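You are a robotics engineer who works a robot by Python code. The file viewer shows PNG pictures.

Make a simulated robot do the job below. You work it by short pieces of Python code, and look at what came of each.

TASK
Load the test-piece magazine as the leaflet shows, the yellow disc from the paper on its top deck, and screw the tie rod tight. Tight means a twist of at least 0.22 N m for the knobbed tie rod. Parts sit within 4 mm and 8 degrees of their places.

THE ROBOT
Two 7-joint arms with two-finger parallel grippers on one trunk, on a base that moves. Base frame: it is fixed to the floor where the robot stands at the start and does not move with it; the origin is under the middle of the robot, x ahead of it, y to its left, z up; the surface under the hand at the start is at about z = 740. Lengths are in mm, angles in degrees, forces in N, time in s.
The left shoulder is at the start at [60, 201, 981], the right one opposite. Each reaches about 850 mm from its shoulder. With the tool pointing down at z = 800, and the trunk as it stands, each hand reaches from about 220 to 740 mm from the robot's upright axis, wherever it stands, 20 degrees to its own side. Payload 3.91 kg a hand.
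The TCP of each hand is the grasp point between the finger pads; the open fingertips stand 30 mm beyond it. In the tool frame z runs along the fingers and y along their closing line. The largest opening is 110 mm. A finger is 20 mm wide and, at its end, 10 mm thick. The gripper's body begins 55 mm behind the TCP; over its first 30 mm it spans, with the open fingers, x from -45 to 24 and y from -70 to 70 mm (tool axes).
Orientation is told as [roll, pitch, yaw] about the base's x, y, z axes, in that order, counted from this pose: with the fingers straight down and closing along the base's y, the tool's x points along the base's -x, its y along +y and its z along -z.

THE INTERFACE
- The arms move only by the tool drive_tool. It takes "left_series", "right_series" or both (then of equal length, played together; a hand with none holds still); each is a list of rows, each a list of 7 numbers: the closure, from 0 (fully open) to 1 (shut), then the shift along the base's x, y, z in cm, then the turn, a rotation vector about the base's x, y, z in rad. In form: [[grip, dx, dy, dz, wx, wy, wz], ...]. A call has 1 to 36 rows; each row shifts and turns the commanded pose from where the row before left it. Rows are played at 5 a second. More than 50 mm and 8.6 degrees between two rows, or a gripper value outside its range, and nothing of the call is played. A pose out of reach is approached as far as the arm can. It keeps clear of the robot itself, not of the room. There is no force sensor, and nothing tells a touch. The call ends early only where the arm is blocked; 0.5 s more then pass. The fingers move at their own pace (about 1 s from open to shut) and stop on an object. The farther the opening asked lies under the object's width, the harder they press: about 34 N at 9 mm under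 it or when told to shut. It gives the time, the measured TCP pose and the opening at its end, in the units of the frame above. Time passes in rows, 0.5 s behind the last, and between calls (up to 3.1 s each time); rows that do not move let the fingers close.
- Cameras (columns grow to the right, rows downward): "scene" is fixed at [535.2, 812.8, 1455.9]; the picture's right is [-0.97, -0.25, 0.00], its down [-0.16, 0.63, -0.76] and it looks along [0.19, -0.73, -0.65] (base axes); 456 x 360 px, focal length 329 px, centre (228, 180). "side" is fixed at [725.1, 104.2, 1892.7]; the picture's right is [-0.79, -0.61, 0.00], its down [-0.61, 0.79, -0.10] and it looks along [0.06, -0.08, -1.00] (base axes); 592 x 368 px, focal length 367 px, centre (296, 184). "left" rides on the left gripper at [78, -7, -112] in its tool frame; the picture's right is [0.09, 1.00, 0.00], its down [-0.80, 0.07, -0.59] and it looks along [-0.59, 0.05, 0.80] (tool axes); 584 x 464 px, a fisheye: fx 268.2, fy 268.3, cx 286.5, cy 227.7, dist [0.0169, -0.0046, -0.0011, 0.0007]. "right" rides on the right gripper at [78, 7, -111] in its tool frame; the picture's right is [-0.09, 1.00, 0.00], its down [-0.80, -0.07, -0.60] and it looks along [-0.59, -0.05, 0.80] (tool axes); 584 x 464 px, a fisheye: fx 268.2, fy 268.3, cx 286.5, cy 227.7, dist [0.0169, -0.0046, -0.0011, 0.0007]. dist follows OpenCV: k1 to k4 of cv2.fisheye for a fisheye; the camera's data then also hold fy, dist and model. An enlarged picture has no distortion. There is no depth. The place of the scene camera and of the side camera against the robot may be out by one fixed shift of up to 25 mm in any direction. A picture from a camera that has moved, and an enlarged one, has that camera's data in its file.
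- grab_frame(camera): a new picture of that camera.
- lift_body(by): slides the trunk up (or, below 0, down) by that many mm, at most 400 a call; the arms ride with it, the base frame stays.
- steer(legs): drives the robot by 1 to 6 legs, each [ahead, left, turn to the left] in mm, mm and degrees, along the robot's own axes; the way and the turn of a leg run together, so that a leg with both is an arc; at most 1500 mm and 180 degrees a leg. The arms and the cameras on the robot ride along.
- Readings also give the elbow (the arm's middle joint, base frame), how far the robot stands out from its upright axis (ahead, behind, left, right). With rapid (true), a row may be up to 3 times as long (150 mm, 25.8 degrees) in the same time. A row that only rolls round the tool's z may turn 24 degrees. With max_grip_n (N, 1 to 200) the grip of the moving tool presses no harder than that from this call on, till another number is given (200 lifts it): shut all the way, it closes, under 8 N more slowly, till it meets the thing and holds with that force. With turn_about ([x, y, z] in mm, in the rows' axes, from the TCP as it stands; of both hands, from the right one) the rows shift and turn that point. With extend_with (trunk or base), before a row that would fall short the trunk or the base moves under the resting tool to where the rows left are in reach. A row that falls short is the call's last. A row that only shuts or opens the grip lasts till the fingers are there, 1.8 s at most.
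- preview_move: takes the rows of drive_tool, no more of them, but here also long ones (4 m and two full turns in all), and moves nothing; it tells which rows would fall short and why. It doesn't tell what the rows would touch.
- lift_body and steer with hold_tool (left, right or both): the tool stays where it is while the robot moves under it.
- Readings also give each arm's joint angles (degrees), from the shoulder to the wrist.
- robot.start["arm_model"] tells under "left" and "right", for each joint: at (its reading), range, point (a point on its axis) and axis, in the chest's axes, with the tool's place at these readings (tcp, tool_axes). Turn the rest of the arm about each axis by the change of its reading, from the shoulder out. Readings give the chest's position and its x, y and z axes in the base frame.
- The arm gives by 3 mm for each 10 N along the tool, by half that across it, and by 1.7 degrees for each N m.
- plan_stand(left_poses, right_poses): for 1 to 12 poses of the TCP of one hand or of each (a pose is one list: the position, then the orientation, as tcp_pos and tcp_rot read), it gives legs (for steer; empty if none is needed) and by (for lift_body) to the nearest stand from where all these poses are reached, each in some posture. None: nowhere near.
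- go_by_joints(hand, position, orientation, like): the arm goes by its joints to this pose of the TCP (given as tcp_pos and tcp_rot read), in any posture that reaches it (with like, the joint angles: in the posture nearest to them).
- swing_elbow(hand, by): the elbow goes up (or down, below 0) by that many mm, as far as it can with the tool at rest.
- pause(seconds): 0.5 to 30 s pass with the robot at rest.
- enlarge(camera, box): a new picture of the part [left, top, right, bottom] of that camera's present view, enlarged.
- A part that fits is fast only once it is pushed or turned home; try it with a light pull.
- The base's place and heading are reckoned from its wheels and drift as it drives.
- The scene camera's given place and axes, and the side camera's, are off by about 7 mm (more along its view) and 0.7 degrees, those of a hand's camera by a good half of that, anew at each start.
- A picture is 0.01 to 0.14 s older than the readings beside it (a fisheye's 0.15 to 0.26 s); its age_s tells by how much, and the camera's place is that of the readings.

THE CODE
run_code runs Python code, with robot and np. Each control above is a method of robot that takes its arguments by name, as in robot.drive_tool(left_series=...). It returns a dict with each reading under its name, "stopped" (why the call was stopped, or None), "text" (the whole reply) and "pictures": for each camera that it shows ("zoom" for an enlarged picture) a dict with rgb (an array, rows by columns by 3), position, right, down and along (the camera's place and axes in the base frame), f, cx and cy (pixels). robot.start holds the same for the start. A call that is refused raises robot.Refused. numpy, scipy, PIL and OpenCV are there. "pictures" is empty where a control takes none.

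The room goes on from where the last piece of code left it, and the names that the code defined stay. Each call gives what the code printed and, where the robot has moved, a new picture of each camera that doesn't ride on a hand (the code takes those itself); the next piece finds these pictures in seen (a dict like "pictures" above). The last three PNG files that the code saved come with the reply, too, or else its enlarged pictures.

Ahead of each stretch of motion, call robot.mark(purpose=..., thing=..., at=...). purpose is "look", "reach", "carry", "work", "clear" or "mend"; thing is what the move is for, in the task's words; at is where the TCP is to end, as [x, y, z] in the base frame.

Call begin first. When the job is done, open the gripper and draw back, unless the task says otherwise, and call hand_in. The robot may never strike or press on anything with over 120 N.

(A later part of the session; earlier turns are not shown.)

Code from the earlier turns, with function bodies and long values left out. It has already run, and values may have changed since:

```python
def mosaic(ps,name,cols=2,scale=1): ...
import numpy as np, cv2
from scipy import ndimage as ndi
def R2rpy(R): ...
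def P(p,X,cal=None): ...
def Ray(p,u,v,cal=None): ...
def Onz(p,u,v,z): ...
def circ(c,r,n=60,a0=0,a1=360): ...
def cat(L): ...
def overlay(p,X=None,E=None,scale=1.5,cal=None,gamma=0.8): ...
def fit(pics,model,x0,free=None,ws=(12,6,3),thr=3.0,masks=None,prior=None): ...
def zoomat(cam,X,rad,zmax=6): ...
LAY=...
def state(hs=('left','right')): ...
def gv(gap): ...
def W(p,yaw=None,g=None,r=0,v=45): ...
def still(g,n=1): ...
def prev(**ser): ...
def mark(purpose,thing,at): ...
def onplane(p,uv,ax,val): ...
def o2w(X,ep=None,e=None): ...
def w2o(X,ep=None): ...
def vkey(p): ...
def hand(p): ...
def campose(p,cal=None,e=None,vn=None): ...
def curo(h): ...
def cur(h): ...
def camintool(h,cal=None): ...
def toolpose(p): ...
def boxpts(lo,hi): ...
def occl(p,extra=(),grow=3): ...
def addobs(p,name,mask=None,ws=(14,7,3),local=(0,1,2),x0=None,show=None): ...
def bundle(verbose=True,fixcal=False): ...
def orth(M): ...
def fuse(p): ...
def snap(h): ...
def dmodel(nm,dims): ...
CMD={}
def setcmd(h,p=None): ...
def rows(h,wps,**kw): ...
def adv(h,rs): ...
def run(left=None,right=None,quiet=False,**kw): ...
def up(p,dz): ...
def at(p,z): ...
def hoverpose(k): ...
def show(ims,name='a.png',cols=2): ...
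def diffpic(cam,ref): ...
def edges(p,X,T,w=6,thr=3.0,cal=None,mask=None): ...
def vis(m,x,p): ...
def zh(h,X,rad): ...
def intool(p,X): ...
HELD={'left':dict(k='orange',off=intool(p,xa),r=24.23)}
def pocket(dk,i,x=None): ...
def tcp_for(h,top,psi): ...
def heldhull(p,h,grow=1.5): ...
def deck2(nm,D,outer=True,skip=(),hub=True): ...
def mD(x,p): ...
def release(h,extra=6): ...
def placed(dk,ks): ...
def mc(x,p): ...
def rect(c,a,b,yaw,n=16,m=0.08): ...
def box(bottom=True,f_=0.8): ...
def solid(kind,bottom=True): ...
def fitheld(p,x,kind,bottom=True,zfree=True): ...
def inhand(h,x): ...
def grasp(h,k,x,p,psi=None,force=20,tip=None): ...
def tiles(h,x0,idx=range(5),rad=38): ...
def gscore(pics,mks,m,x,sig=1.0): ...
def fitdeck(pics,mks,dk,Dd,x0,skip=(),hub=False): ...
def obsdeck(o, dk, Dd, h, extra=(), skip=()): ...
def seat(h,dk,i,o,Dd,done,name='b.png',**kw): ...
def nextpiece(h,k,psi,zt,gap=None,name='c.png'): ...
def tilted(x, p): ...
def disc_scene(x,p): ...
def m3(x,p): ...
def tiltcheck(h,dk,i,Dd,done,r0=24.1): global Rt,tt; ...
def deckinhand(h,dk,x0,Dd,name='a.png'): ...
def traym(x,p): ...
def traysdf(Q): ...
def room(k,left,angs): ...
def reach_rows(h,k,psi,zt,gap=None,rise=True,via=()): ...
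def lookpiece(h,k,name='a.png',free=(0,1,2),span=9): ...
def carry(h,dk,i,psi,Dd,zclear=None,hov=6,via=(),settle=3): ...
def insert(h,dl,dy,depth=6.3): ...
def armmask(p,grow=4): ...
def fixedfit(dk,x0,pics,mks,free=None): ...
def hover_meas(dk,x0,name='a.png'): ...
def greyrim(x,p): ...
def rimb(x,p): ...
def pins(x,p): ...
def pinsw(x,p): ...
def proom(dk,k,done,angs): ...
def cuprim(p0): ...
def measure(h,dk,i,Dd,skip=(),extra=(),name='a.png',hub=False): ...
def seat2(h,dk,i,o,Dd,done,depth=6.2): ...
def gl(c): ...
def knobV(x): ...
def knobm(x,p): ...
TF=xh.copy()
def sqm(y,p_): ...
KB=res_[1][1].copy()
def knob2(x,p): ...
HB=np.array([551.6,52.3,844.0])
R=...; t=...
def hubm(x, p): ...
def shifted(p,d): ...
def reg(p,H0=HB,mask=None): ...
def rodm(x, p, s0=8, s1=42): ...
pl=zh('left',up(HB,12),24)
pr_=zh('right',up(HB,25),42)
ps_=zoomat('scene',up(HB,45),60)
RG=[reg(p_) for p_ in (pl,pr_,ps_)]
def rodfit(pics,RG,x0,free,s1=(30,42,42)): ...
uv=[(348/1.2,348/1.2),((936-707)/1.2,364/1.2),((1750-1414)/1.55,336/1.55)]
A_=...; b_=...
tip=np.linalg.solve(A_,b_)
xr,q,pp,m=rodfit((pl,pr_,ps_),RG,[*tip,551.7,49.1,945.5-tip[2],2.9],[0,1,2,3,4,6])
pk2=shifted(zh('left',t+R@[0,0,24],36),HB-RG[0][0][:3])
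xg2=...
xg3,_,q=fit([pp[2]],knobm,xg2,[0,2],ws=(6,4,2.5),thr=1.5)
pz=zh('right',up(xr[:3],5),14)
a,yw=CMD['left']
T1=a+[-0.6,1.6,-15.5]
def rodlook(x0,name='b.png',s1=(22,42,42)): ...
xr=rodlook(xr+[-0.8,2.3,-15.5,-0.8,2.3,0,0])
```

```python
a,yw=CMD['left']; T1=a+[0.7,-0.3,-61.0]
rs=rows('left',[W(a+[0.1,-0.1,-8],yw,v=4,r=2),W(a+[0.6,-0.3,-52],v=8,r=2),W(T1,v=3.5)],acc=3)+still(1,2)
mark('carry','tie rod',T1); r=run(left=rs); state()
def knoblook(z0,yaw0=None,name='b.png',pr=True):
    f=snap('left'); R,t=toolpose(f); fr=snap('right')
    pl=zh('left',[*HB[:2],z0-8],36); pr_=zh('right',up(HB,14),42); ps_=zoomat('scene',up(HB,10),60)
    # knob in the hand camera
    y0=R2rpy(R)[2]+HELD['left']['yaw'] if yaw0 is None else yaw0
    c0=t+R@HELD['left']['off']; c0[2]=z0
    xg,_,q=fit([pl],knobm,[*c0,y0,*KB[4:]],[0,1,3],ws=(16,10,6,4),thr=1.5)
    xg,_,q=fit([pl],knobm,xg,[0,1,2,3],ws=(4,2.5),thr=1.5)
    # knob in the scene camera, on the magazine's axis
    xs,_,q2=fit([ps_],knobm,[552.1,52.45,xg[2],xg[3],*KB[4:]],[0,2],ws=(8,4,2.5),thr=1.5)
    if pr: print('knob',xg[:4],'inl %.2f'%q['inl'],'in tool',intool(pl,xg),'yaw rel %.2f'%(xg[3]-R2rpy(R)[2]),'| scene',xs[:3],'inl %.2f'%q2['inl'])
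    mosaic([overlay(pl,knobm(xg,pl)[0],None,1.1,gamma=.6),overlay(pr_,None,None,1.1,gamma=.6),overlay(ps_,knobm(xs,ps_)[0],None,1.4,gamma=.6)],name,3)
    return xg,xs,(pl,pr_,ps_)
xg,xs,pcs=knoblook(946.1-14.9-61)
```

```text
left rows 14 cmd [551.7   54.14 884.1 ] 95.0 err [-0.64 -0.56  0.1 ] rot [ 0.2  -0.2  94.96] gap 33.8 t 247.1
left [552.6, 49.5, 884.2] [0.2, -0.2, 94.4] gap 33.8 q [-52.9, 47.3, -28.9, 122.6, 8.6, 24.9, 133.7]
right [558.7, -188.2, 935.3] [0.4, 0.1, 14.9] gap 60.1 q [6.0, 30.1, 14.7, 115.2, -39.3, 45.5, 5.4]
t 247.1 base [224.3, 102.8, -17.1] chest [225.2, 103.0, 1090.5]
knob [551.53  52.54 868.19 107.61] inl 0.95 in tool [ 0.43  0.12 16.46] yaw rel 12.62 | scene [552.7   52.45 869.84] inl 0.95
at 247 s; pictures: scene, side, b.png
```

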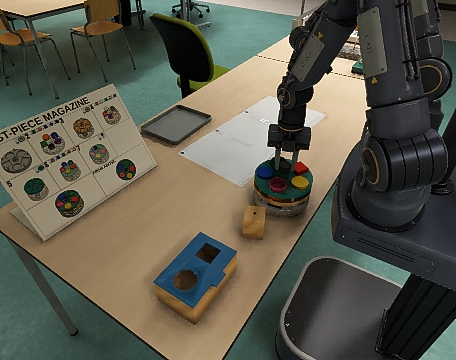

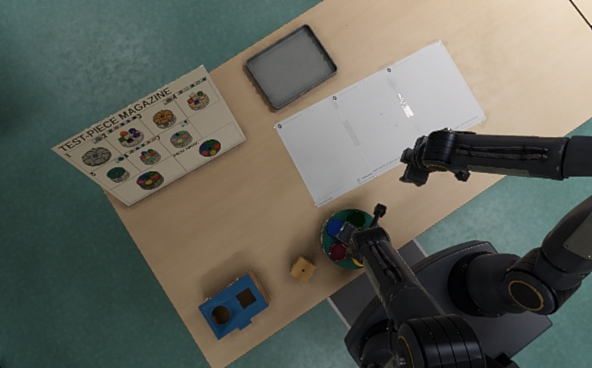

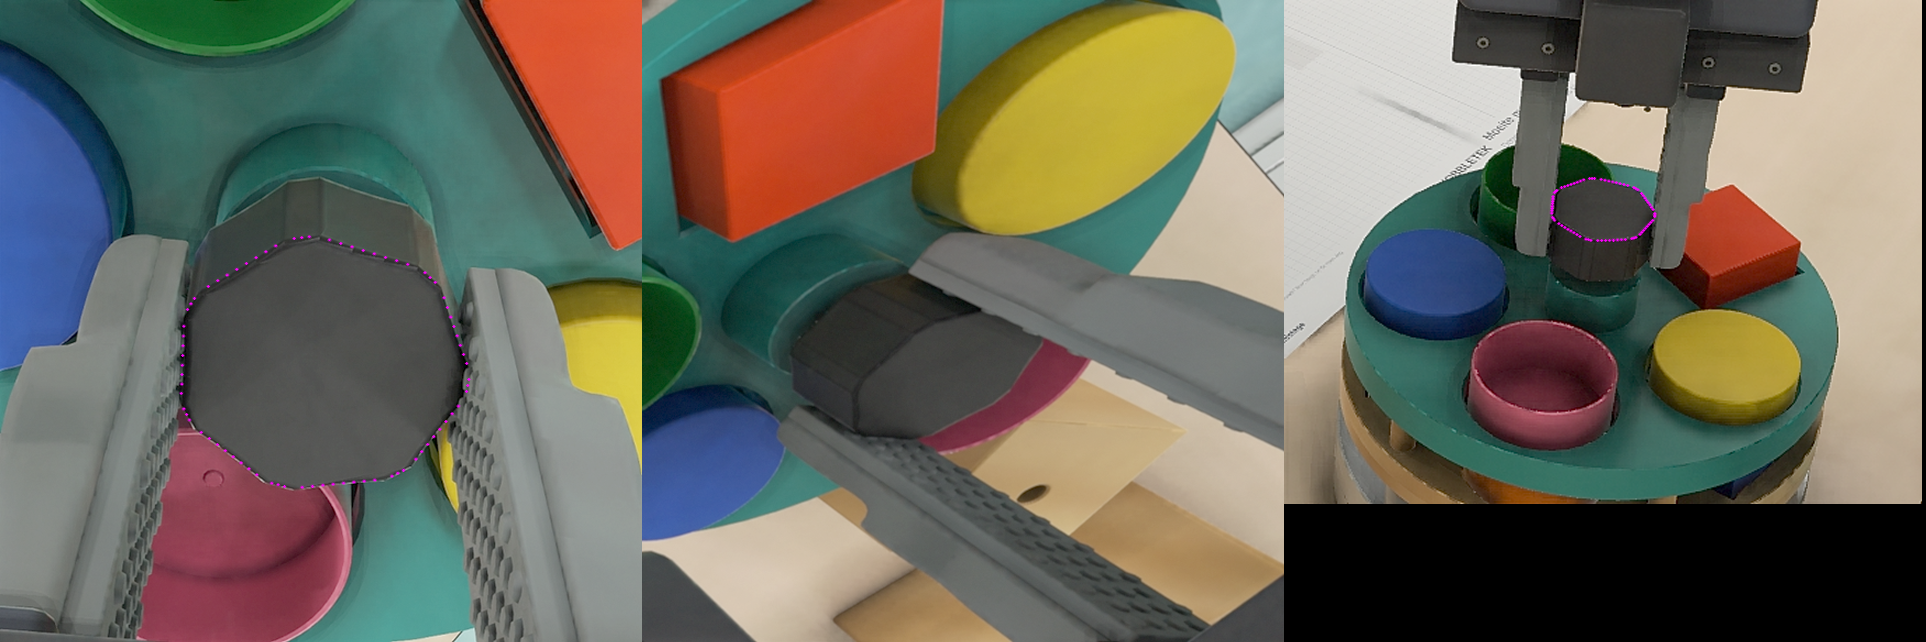

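```python
SH_R=HB-np.array([552.29,50.53,844.]); SH_S=HB-np.array([552.09,52.43,844.])
def fingmask(p):
    im=np.asarray(p['rgb']).astype(float); sat=(im.max(2)-im.min(2))/(im.max(2)+8); M=ndi.binary_opening((sat<0.2)&(im.mean(2)>p['thr']),iterations=2)
    M=ndi.binary_dilation(M,iterations=4); H_,W_=M.shape
    return lambda e: ~M[np.clip(e[:,1].astype(int),0,H_-1),np.clip(e[:,0].astype(int),0,W_-1)]
def knob3(x,p):
    X,T=knobm(x[:6],p); C=campose(p)[1]; Xb=X-[0,0,16.3]; nrm=np.stack([T[:,1],-T[:,0],0*T[:,0]],-1); nr=((C-Xb)*nrm).sum(1)>0.3*np.linalg.norm((C-Xb)[:,:2],axis=1)
    Tb=T.copy(); Tb[~nr]=np.nan
    return np.vstack([X,Xb]),np.vstack([T,Tb])
def knobz(xg,pcs,name='c.png'):
    pp=[shifted(pcs[1],SH_R),shifted(pcs[2],SH_S)]; best=None
    for dz in (-1.5,0,1.5):
        x,_,q=fit(pp,knob3,[*HB[:2],xg[2]+1+dz,xg[3],*KB[4:]],[0,1,2],ws=(6,4,2.5),thr=1.5)
        if best is None or q['n']*q['inl']>best[1]['n']*best[1]['inl']: best=(x,q)
    x,q=best; print('knob by right+scene',x[:4],q)
    mosaic([overlay(p_,vis(knob3,x,p_),None,s_,gamma=.6) for p_,s_ in zip(pp,(1.3,1.7))],name,2); return x
kz0=knobz(xg,pcs)
a,yw=CMD['left']; T1=a+[0,0,-4.5]
mark('carry','tie rod',T1); r=run(left=rows('left',[W(T1,yw,v=2.5)],acc=3)+still(1,2))
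xg,xs,pcs=knoblook(xg[2]-4); kz1=knobz(xg,pcs)
```

```text
knob by right+scene [551.82  52.4  869.5  107.61] {'n': 145, 'med': 0.6045367997628084, 'inl': 0.8482758620689655}
left rows 5 cmd [551.7   54.14 879.6 ] 95.0 err [-0.14 -0.46  1.3 ] rot [ 0.2  -0.3  94.96] gap 33.9 t 248.2
knob [551.98  53.1  864.56 107.2 ] inl 0.91 in tool [ 0.39  0.11 16.57] yaw rel 12.24 | scene [552.59  52.45 865.76] inl 1.00
knob by right+scene [551.7   52.62 865.44 107.2 ] {'n': 161, 'med': 0.4962826616464311, 'inl': 0.8198757763975155}
at 248 s; pictures: scene, side, b.png, c.png
```

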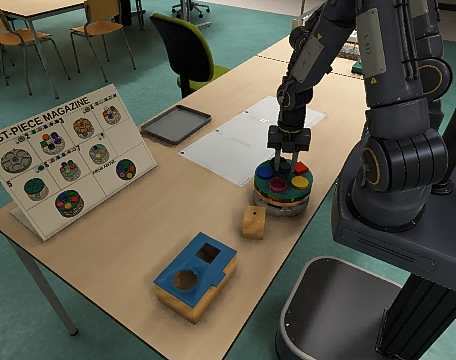

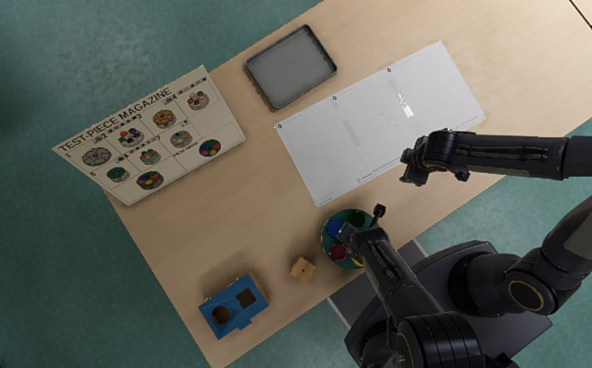

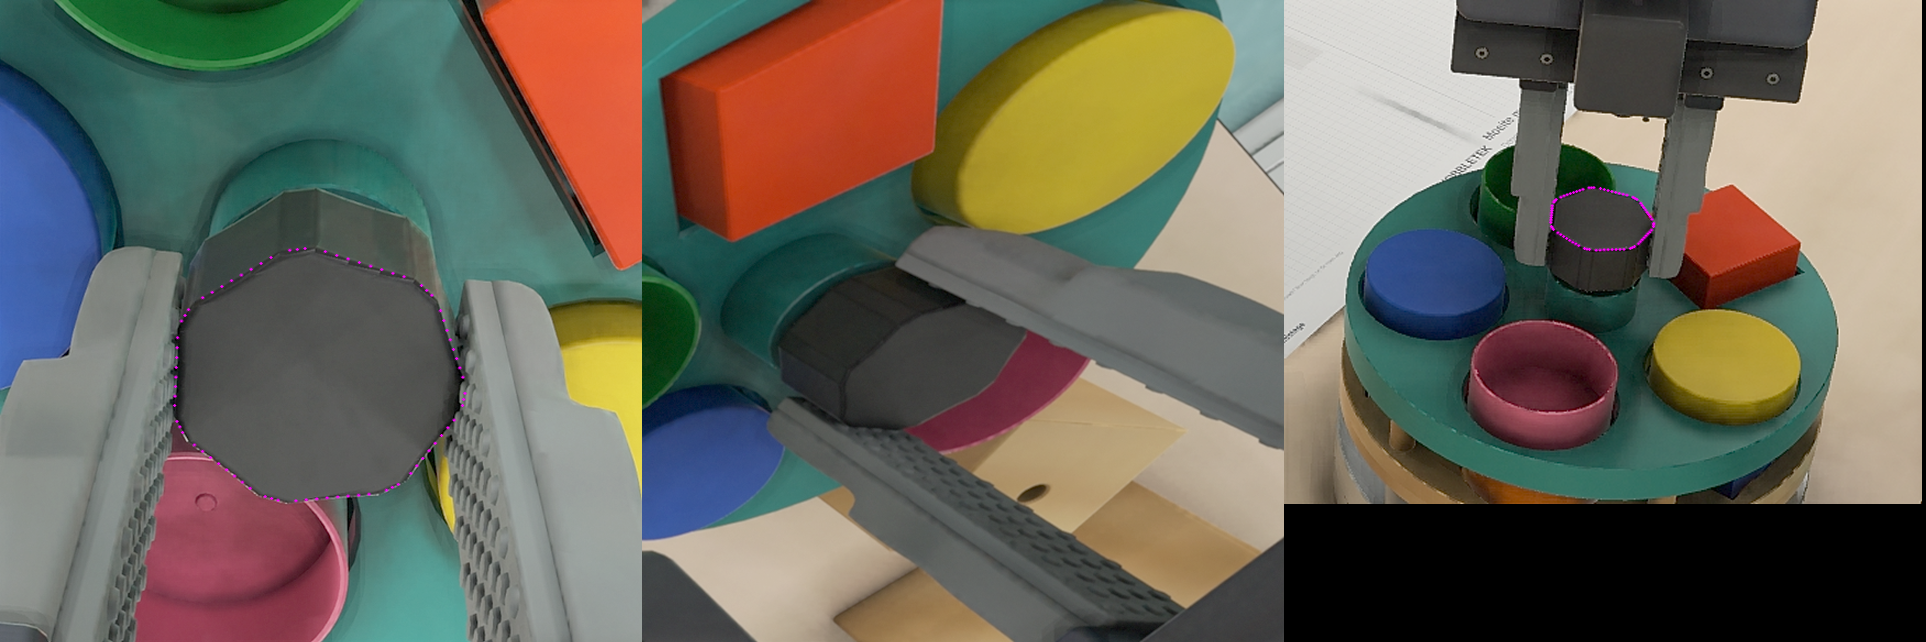

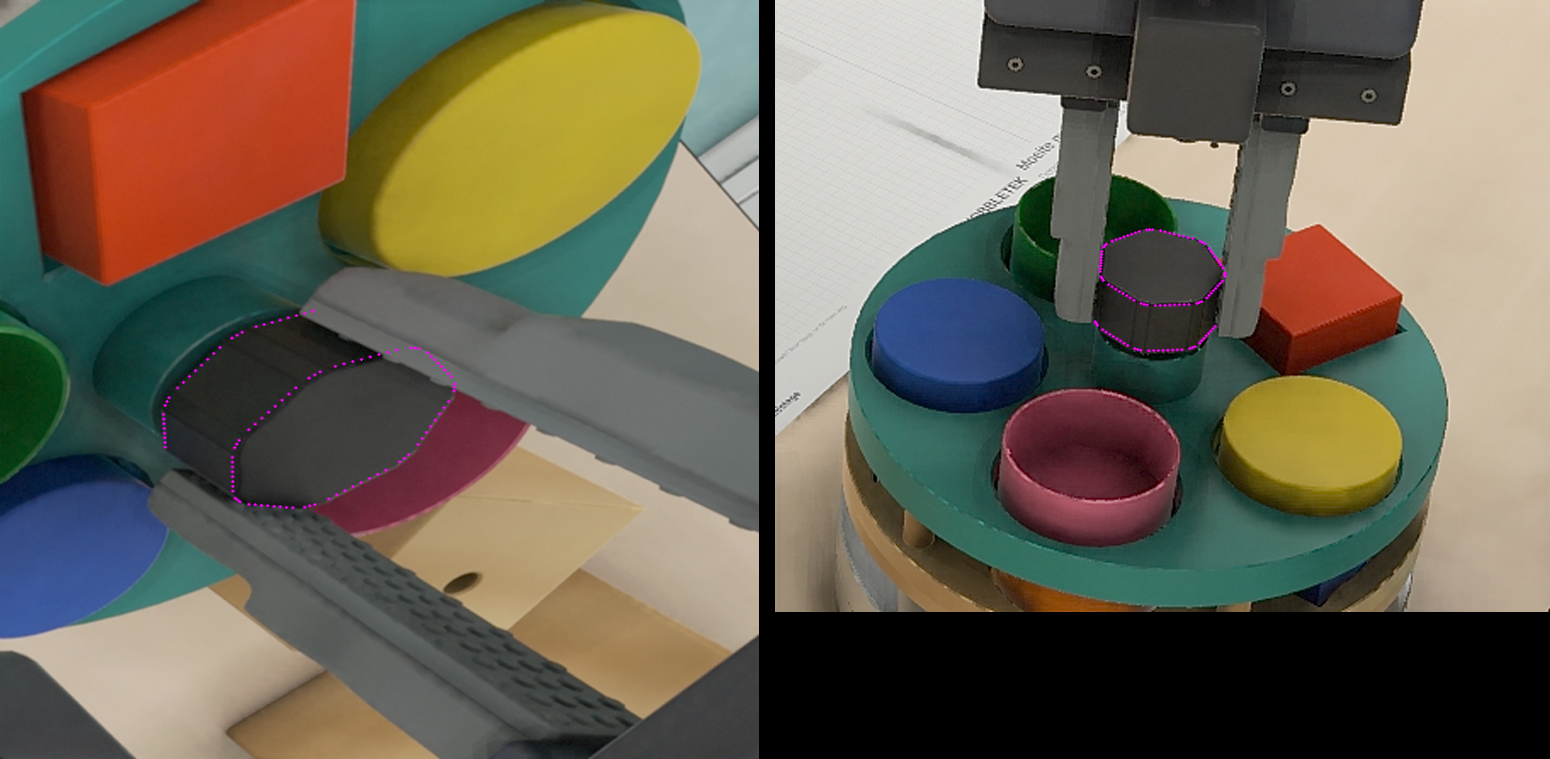

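```python
a,yw=CMD['left']; T1=a+[0,0,-3.5]
mark('carry','tie rod',T1); r=run(left=rows('left',[W(T1,yw,v=2.5)],acc=3)+still(1,2))
xg,xs,pcs=knoblook(xg[2]-2); kz2=knobz(xg,pcs); print(r["left joints allow a turn about the tool's z of"]); print(r['text'])
```

```text
left rows 5 cmd [551.7   54.14 876.1 ] 95.0 err [-0.14 -0.46  4.8 ] rot [ 0.2  -0.3  94.96] gap 33.9 t 249.3
knob [552.05  53.16 864.3  106.87] inl 0.94 in tool [ 0.3   0.06 16.84] yaw rel 11.87 | scene [552.61  52.45 865.77] inl 1.00
knob by right+scene [551.72  52.77 865.58 106.87] {'n': 157, 'med': 0.5284672461528735, 'inl': 0.821656050955414}
[360.0, -90.0]
time: 249.3
left_tcp_pos: [553.1, 49.6, 880.9]
left_tcp_rot: [0.2, -0.3, 94.4]
left_finger_gap: 33.9
left_joint angles: [-52.4, 48.0, -28.6, 122.5, 8.8, 24.3, 133.5]
left_elbow: [454.1, 130.2, 1371.0]
right_tcp_pos: [558.5, -187.9, 935.2]
right_tcp_rot: [0.4, 0.1, 14.9]
right_finger_gap: 60.1
right_joint angles: [6.0, 30.2, 14.6, 115.1, -39.4, 45.5, 5.4]
right_elbow: [349.3, -269.3, 1359.4]
left joints allow a turn about the tool's z of: [360.0, -90.0]
trunk travel left (down, up): [-535.0, 55.0]
robot x, y, heading: [224.2, 102.9, -17.1]
stands out: [464.0, 287.0, 298.0, 389.0]
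chest position: [224.9, 104.0, 1090.9]
chest axes: [[0.9559, -0.2936, -0.001], [0.2936, 0.9559, 0.0005], [0.0008, -0.0008, 1.0]]
at 249 s; pictures: scene, side, b.png, c.png
```

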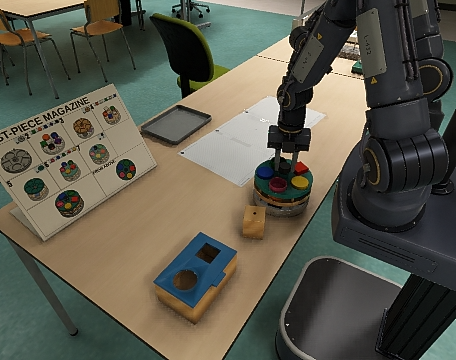

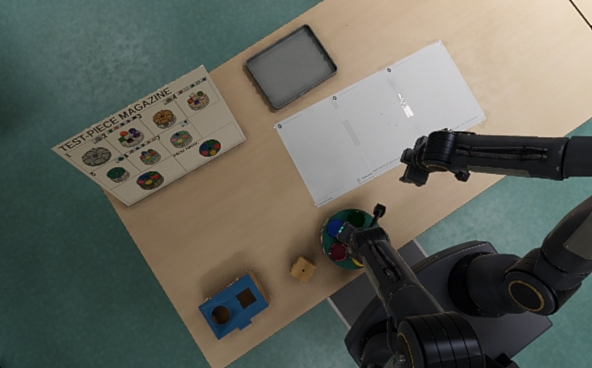

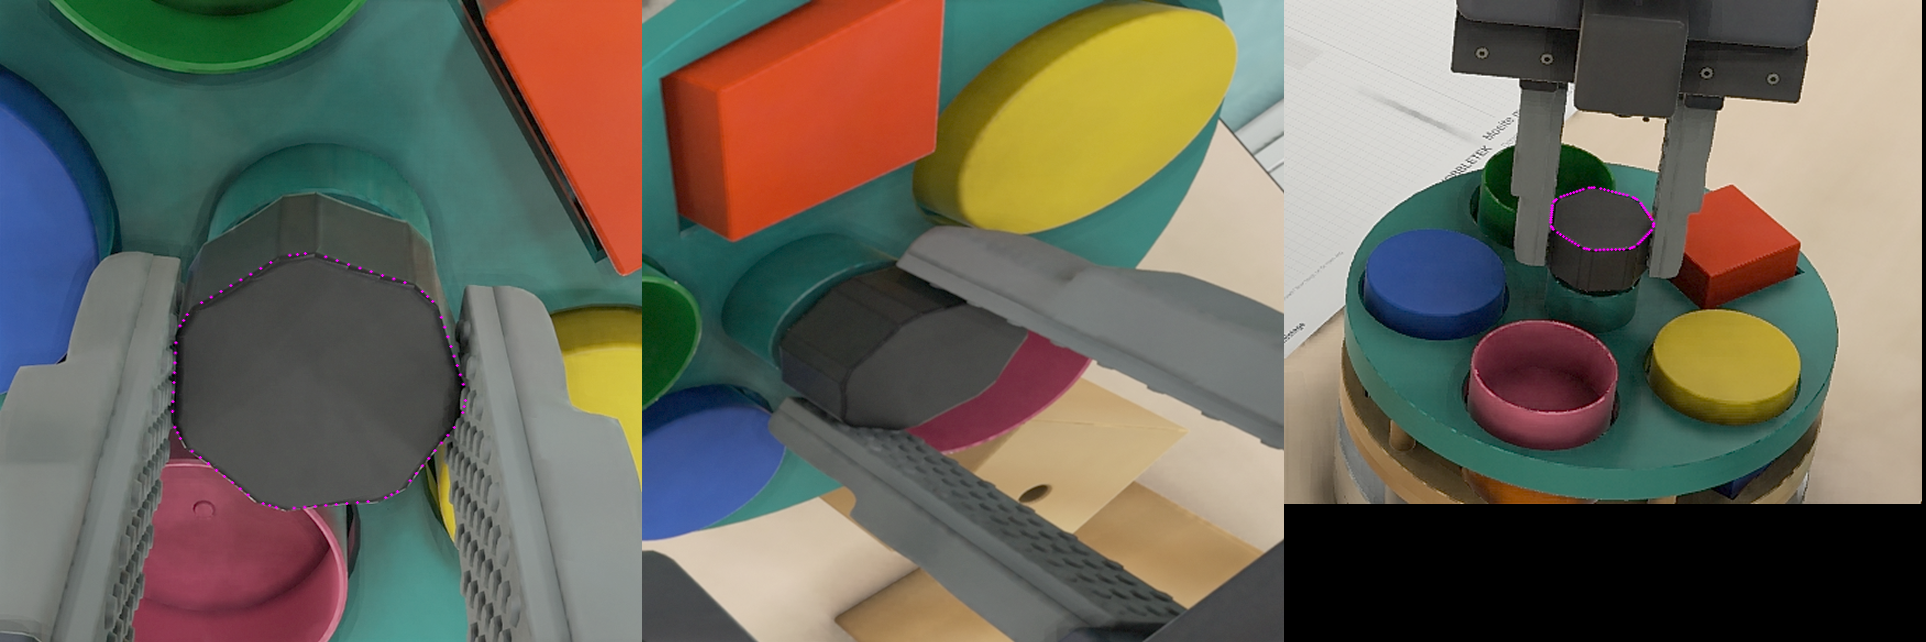

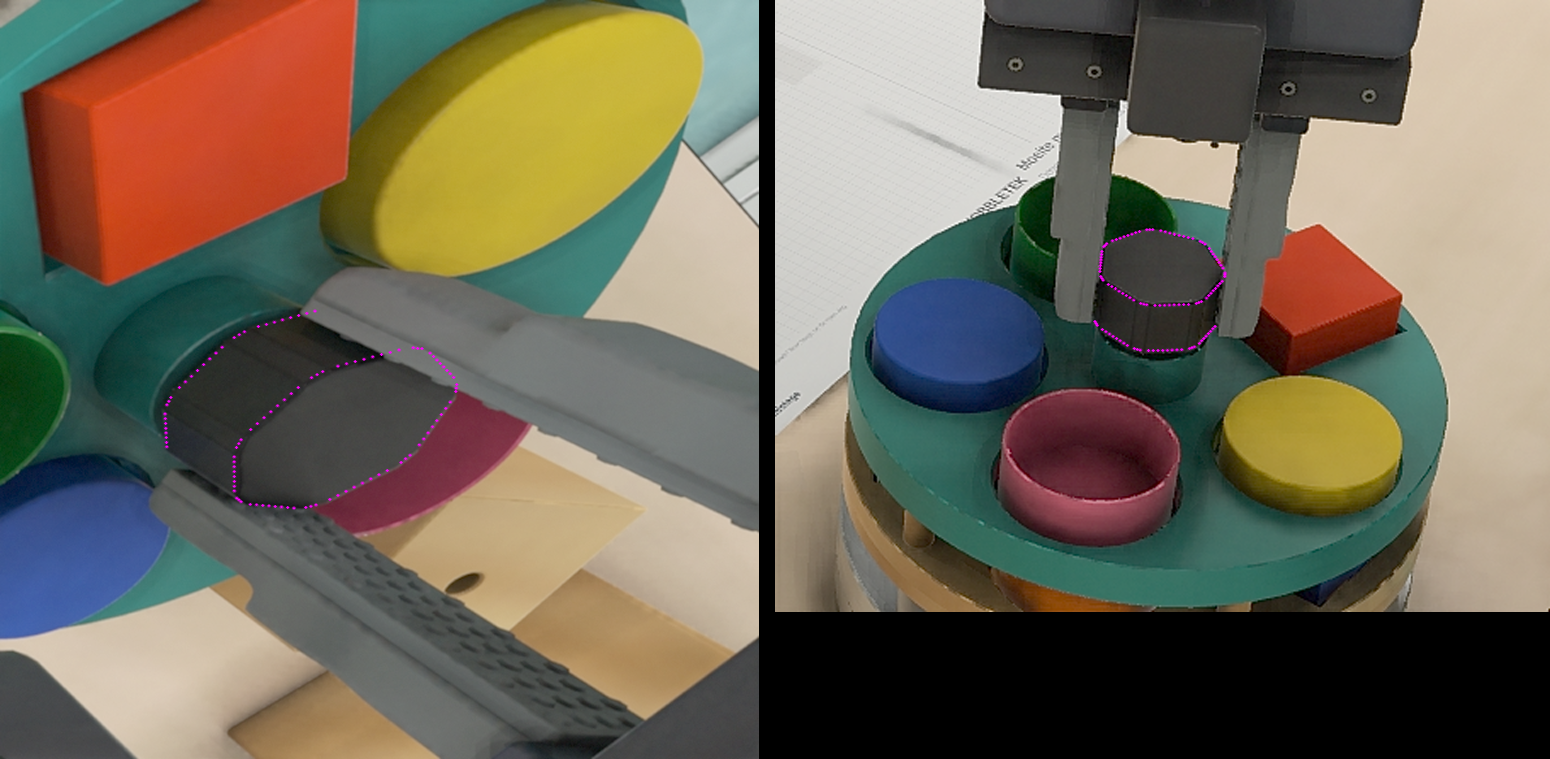

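```python
import re
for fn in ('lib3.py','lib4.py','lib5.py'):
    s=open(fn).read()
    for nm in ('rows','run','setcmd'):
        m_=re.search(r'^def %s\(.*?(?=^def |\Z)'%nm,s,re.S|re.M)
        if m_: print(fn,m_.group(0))
def roll(deg,g,vmax=23.5,ramp=(9,17)):
    s=np.sign(deg); d=abs(deg); 
    if d<=2*sum(ramp):
        n=int(np.ceil(d/14))+1; w=np.sin(np.pi*(np.arange(n)+.5)/n); st=w/w.sum()*d
    else:
        n=int(np.ceil((d-2*sum(ramp))/vmax)); st=np.array([*ramp,*[vmax]*n,*ramp[::-1]],float); st*=d/st.sum()
    return [[float(g),0,0,0,0,0,float(np.radians(s*a_))] for a_ in st]
rs=roll(-11*180/7,1); print(len(rs),np.degrees([r_[6] for r_ in rs])); print(prev(left=rs))
```

```text
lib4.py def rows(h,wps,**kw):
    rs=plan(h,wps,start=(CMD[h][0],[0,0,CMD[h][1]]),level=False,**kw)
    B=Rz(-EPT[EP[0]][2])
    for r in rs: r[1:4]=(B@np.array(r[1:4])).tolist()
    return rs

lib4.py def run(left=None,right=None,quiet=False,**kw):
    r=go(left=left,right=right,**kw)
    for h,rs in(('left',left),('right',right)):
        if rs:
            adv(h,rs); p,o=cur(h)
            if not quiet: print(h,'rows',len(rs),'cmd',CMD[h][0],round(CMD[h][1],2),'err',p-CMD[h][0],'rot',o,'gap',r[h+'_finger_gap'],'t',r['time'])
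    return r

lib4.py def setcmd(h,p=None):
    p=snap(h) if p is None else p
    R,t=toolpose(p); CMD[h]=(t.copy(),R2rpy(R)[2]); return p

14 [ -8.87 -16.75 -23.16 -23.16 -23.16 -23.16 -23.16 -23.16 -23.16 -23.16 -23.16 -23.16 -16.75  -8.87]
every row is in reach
at 249 s; pictures: scene, side
```

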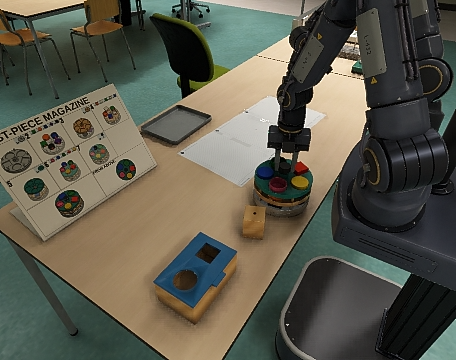

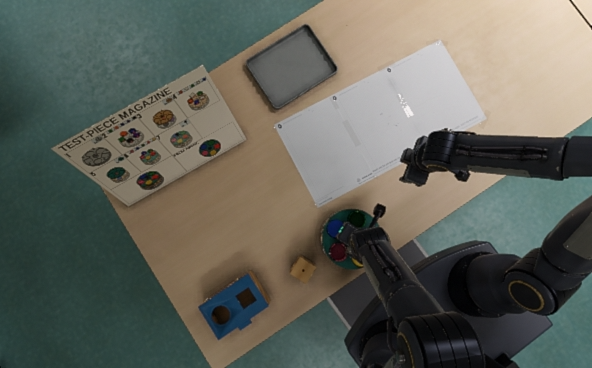

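```python
rs=roll(-11*180/7+8,1,ramp=(9,17)); rs[0][6]=rs[1][6]; rs[1][6]=rs[2][6]
tot=-np.degrees(sum(r_[6] for r_ in rs)); k_=(11*180/7-8)/tot
for r_ in rs: r_[6]*=k_
rs=[[1,0.0,-0.07,0,0,0,float(np.radians(-8))]]+rs+still(1,2)
print(np.degrees([r_[6] for r_ in rs]))
mark('work','tie rod',CMD['left'][0]); r=run(left=rs); state()
xg,xs,pcs=knoblook(xg[2]-1); kz3=knobz(xg,pcs); print(r["left joints allow a turn about the tool's z of"])
```

```text
[ -8.   -15.5  -21.42 -21.42 -21.42 -21.42 -21.42 -21.42 -21.42 -21.42 -21.42 -21.42 -21.42 -15.5   -8.2    0.     0.  ]
left rows 17 cmd [551.7   53.44 876.1 ] -187.86 err [-0.84 -0.26  4.1 ] rot [  0.    -0.2  172.26] gap 33.9 t 252.8
left [552.4, 49.1, 880.2] [0.0, -0.2, 171.7] gap 33.9 q [-2.7, 48.7, 30.6, 122.7, -64.8, 45.7, -85.5]
right [559.4, -187.2, 934.9] [0.4, 0.1, 14.9] gap 60.1 q [6.0, 30.0, 14.7, 115.1, -39.2, 45.6, 5.4]
t 252.8 base [224.3, 102.9, -17.1] chest [224.6, 104.4, 1090.2]
knob [551.68  52.61 863.95 184.12] inl 0.95 in tool [ 0.46 -0.02 16.64] yaw rel 11.85 | scene [552.67  52.45 864.89] inl 0.87
knob by right+scene [552.16  52.61 864.95 184.12] {'n': 103, 'med': 0.5483395531113215, 'inl': 0.8446601941747572}
[90.0, -360.0]
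at 253 s; pictures: scene, side, b.png, c.png
```

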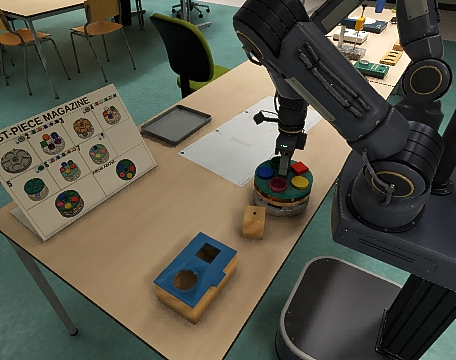

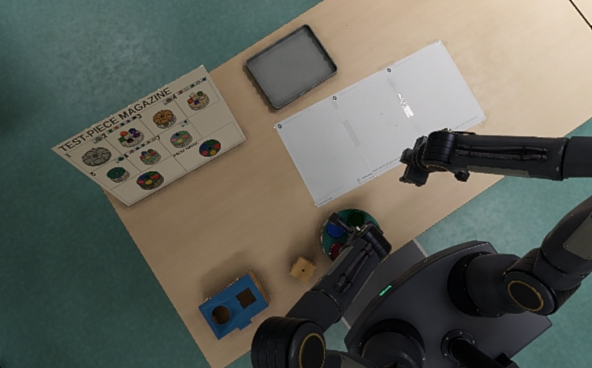

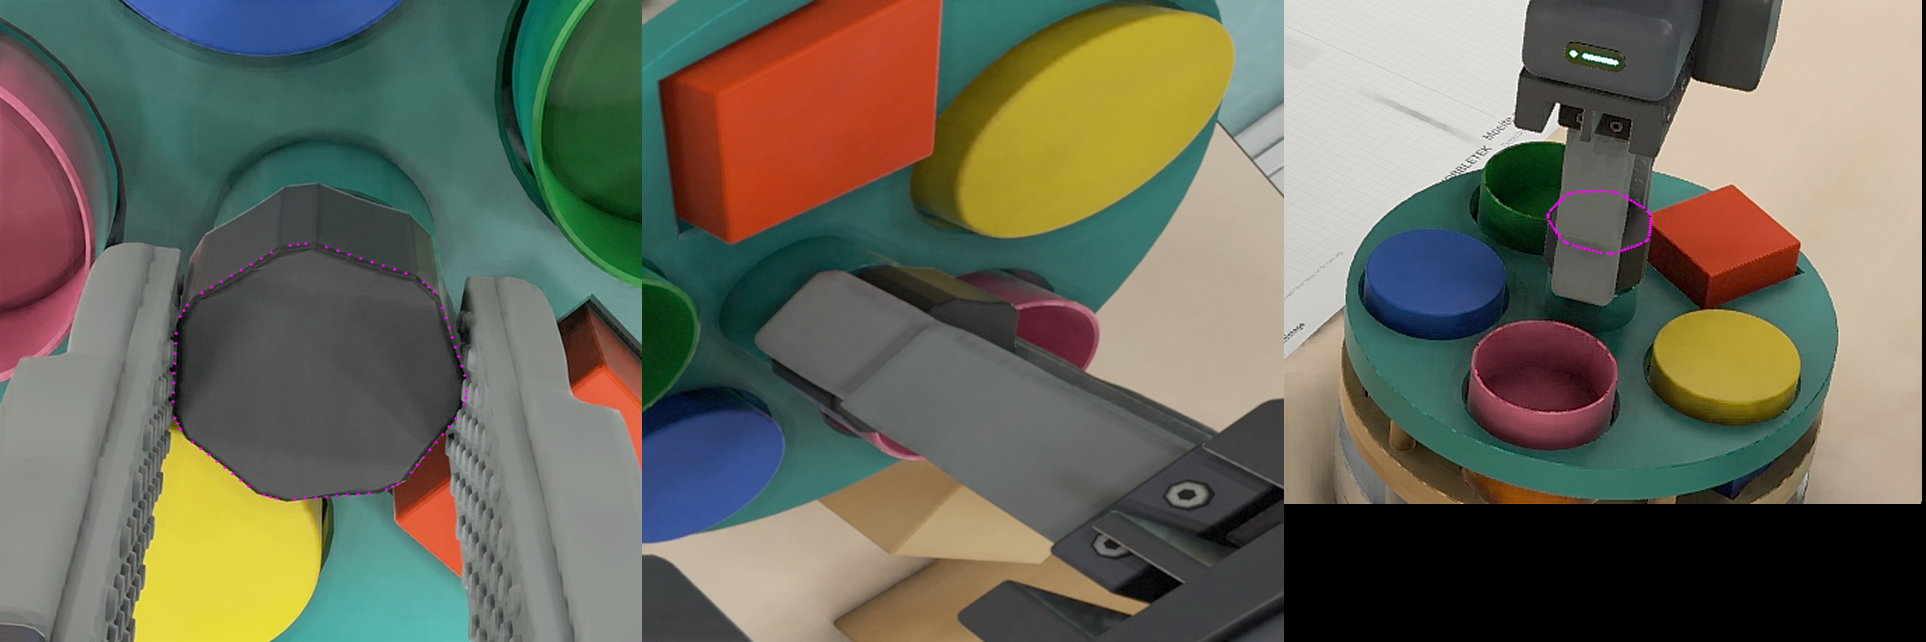

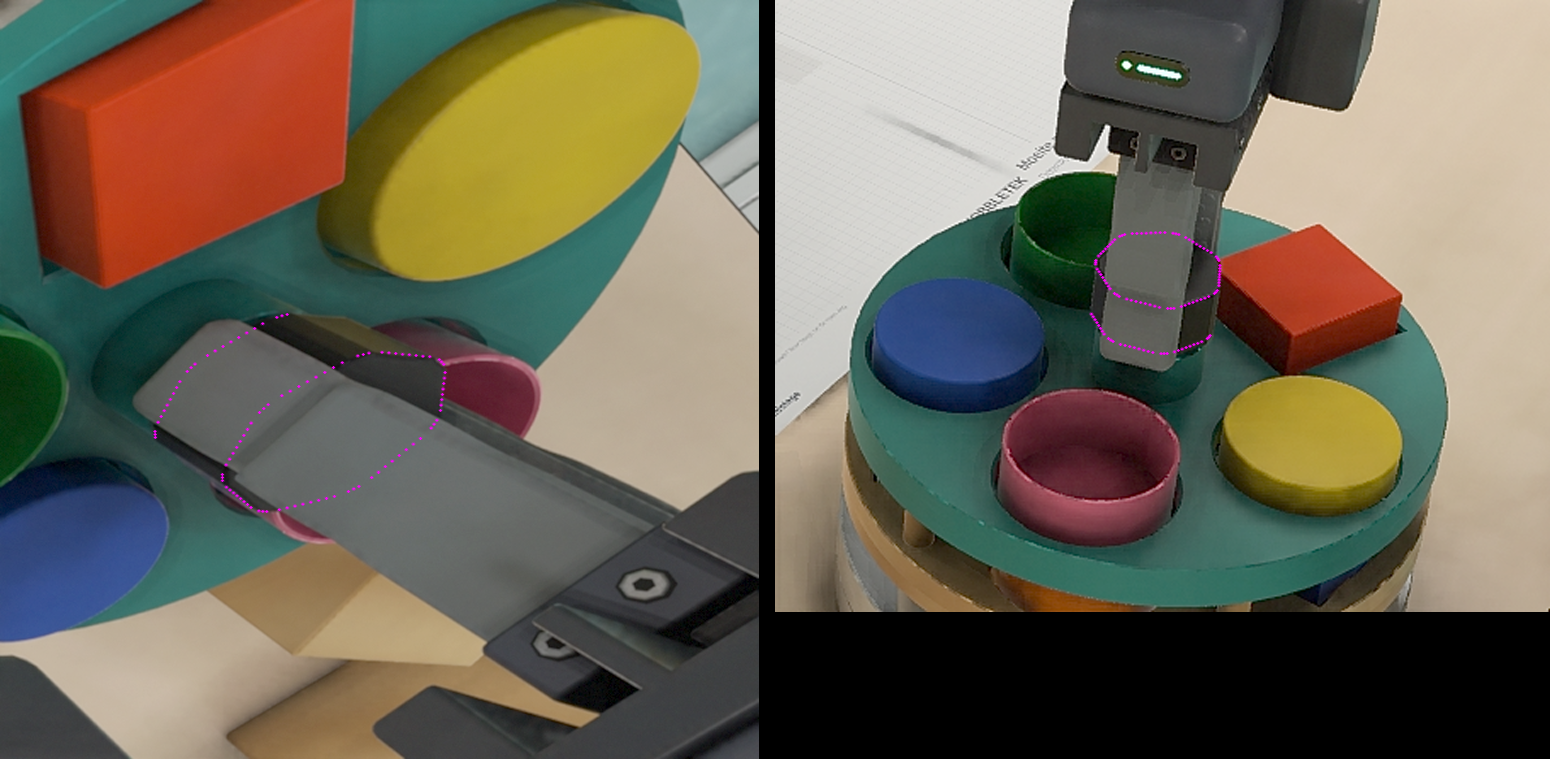

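```python
gO=gv(50)
rs=[[1,0,0,0.24,0,0,0]]+still(gO)+roll(12*180/7,gO)+still(gO,1)
pv=prev(left=rs); print(len(rs),pv)
if 'every row' in pv:
    mark('work','tie rod',up(CMD['left'][0],2.4)); r=run(left=rs); state()
    ky=xg[3]
    xg,xs,pcs=knoblook(xg[2],yaw0=ky); kz=knobz(xg,pcs); print(r["left joints allow a turn about the tool's z of"],'flat misfit %.1f'%(((xg[3]-CMD['left'][1]-90)+90/7)%(180/7)-90/7))
```

```text
18 every row is in reach
left rows 18 cmd [551.7   53.44 878.5 ] 120.71 err [-0.45  0.74  1.1 ] rot [ -0.1   -0.2  121.16] gap 49.8 t 257.0
left [552.8, 50.1, 879.6] [-0.1, -0.2, 120.6] gap 49.8 q [-55.8, 49.8, -32.7, 122.7, 17.6, 24.4, 151.9]
right [558.2, -189.0, 935.0] [0.4, 0.1, 14.9] gap 60.1 q [6.0, 30.1, 14.7, 115.2, -39.3, 45.5, 5.4]
t 257.0 base [224.3, 102.8, -17.1] chest [224.8, 102.3, 1090.8]
knob [551.06  53.8  863.71 187.34] inl 0.94 in tool [-0.37 -0.16 15.34] yaw rel 66.17 | scene [552.42  52.45 864.93] inl 0.94
knob by right+scene [551.38  52.3  864.42 187.34] {'n': 146, 'med': 0.6903512754796379, 'inl': 0.8493150684931506}
[360.0, -60.0] flat misfit 2.3
at 257 s; pictures: scene, side, b.png, c.png
```

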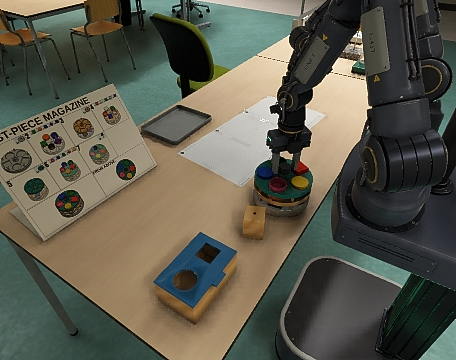

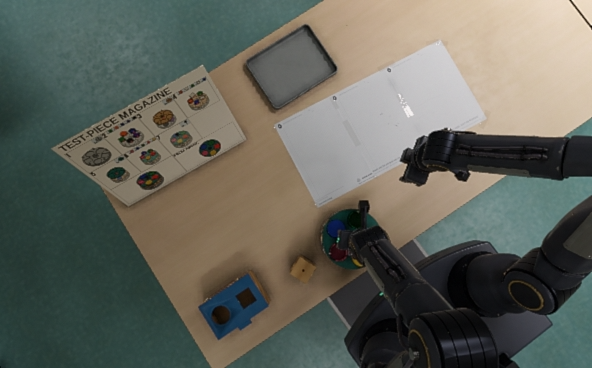

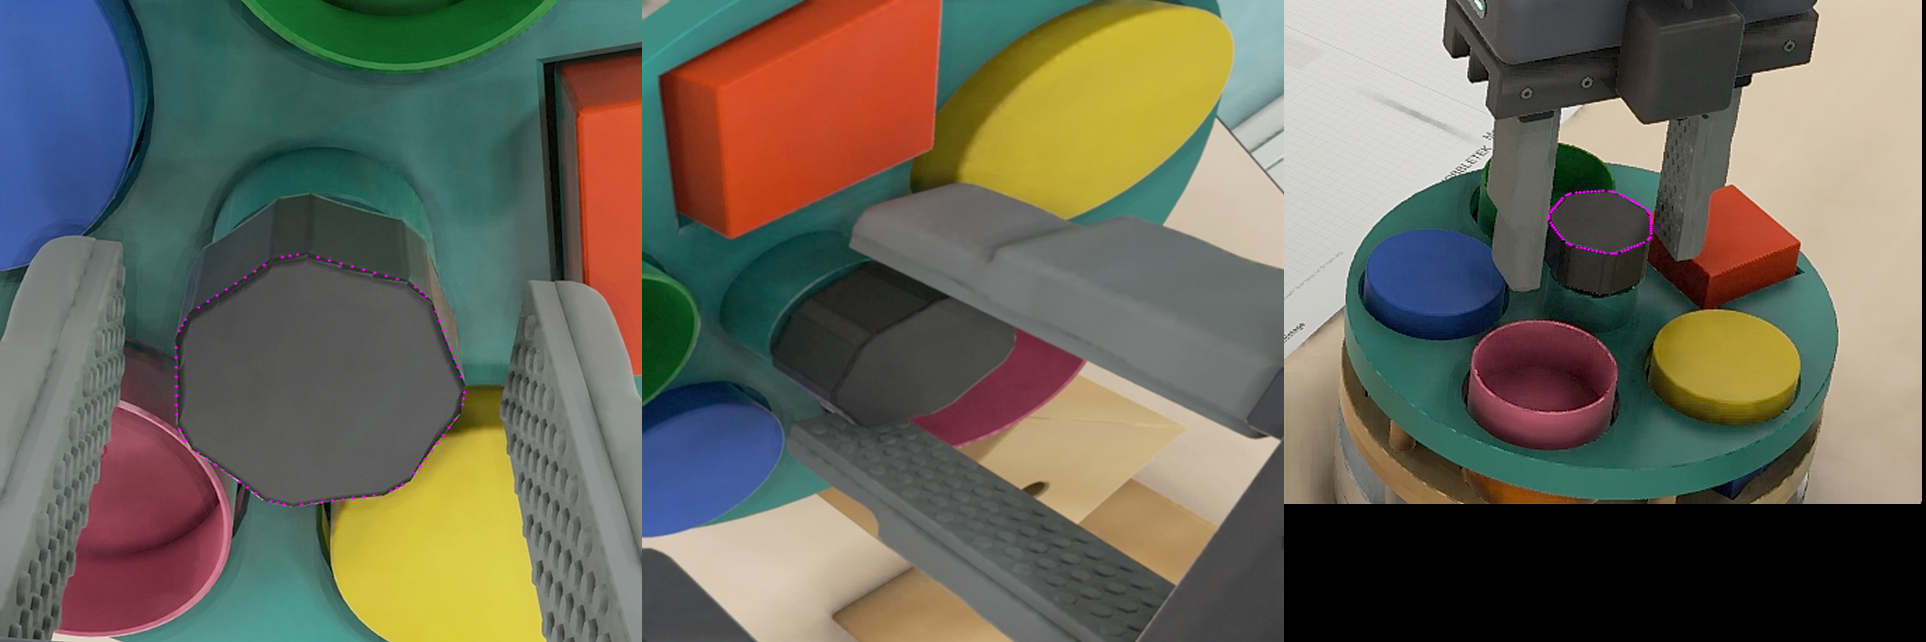

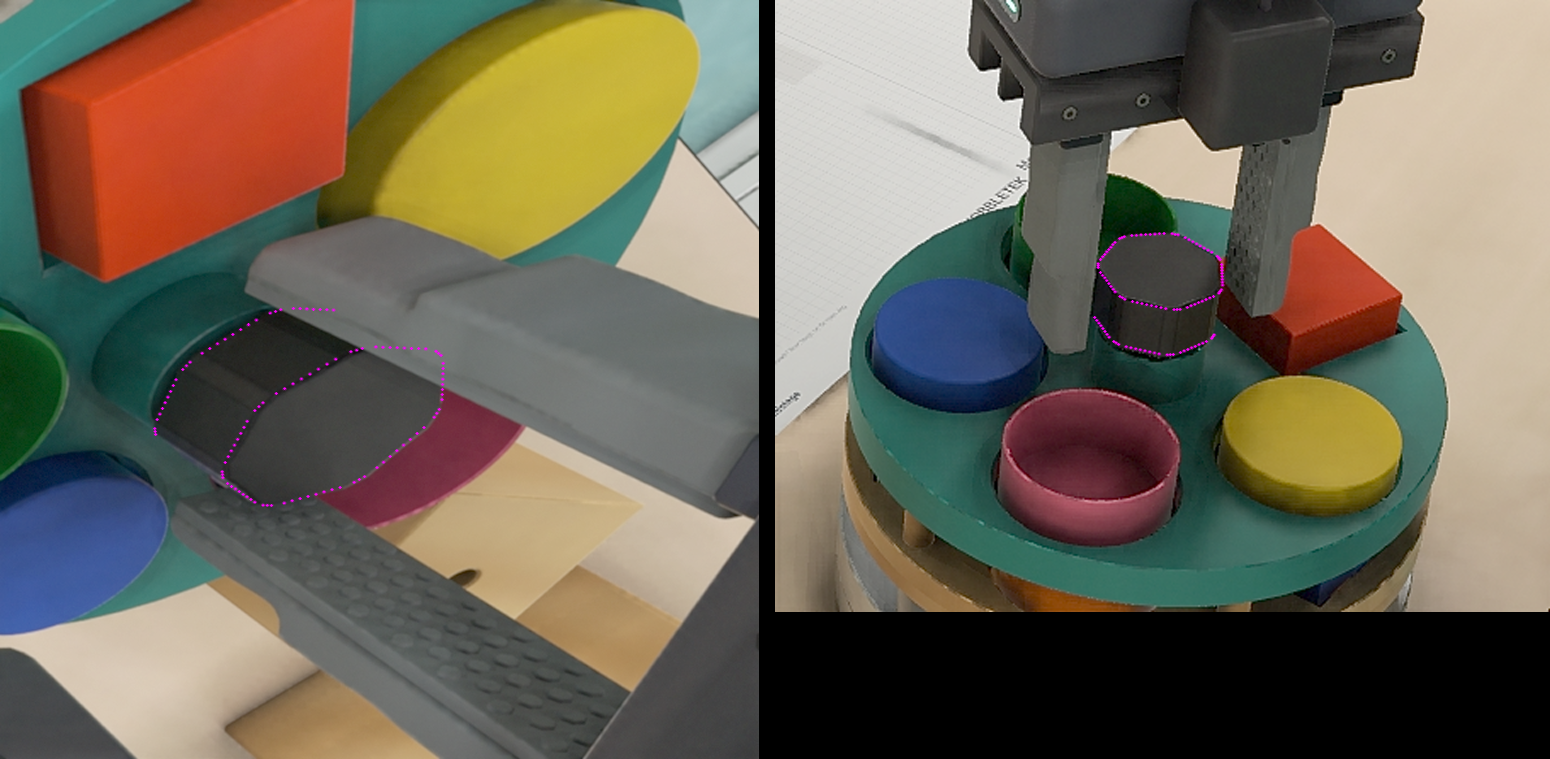

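```python
def stroke(deg,dz=0):
    n=int(np.ceil((deg-8-16-16-8)/23.6)); st=np.array([16,*[23.6]*n,16,8.]); st*=(deg-8)/st.sum()
    return [[1,0,0,dz/10,0,0,float(np.radians(-8))]]+[[1,0,0,0,0,0,float(np.radians(-a_))] for a_ in st]
def deckyaw(name=None):
    ps_=zoomat('scene',up(TF[:3],-15),100); pd=zoomat('side',up(TF[:3],-15),100)
    ex=placed('teal',LAY['teal']); 
    def mk_(p_):
        am=armmask(p_); hs=[cv2.convexHull(P(p_,X).astype(np.float32)) for X in ex]
        return lambda e: am(e)&np.array([all(cv2.pointPolygonTest(h_,(float(u),float(v)),True)<1e9 for h_ in hs[:0]) for u,v in e],bool)
    return ps_,pd
REF=zoomat('scene',up(TF[:3],-35),105)
def turned(name='a.png'):
    # shift of the red block's and yellow disc's colour blobs in the scene camera -> turn of the deck
    p_=zoomat('scene',up(TF[:3],-35),105); out=[]
    for q_ in (REF,p_):
        im=np.asarray(q_['rgb']).astype(float); R_,G_,B_=im.transpose(2,0,1)
        Y=(R_>1.0*G_)&(R_<1.45*G_)&(B_<0.3*G_)&(G_>70); Bl=(B_>1.6*G_)&(B_>2*R_)&(B_>40); c=[]
        for M,k in ((Y,'yellow'),(Bl,'bdisc')):
            L,n=ndi.label(M); M=L==1+np.argmax(np.bincount(L.ravel())[1:]); v,u=ndi.center_of_mass(M); c.append((Onz(q_,u+.5,v+.5,835.)[:2],M.sum()))
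        out.append(c)
    d=[o_[0][0]-o_[1][0] for o_ in out]; an=[np.degrees(np.arctan2(d_[1],d_[0])) for d_ in d]
    print('deck turned %.2f'%(an[1]-an[0]),'moved',(out[1][0][0]+out[1][1][0]-out[0][0][0]-out[0][1][0])/2,'areas',[[int(c[1]) for c in o_] for o_ in out])
    return p_
rs=still(1)+stroke(360,-1.5)+still(1,1)
pv=prev(left=rs); print(len(rs),pv)
if 'every row' in pv:
    mark('work','tie rod',up(CMD['left'][0],-1.5)); r=run(left=rs,max_grip_n=20); state()
    xg,xs,pcs=knoblook(xg[2]-1); print(r["left joints allow a turn about the tool's z of"]); turned()
```

```text
20 every row is in reach
left rows 20 cmd [551.7   53.44 877.  ] -239.29 err [ 0.06 -0.75  0.9 ] rot [ -0.1   -0.2  120.36] gap 34.2 t 262.1
left [553.3, 48.6, 877.9] [-0.1, -0.2, 119.8] gap 34.2 q [3.4, 52.5, 38.0, 122.7, -70.6, 51.5, -133.6]
right [558.3, -188.1, 936.4] [0.4, 0.1, 14.9] gap 60.1 q [6.0, 30.1, 14.7, 115.3, -39.4, 45.4, 5.5]
t 262.1 base [224.3, 102.9, -17.1] chest [225.5, 103.7, 1090.2]
knob [551.41  53.38 863.12 132.67] inl 0.93 in tool [ 0.13 -0.02 15.2 ] yaw rel 12.29 | scene [552.45  52.45 863.66] inl 0.98
[40.0, -360.0]
deck turned -0.27 moved [ 0.11 -0.3 ] areas [[5082, 4931], [5285, 5036]]
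at 262 s; pictures: scene, side, b.png
```

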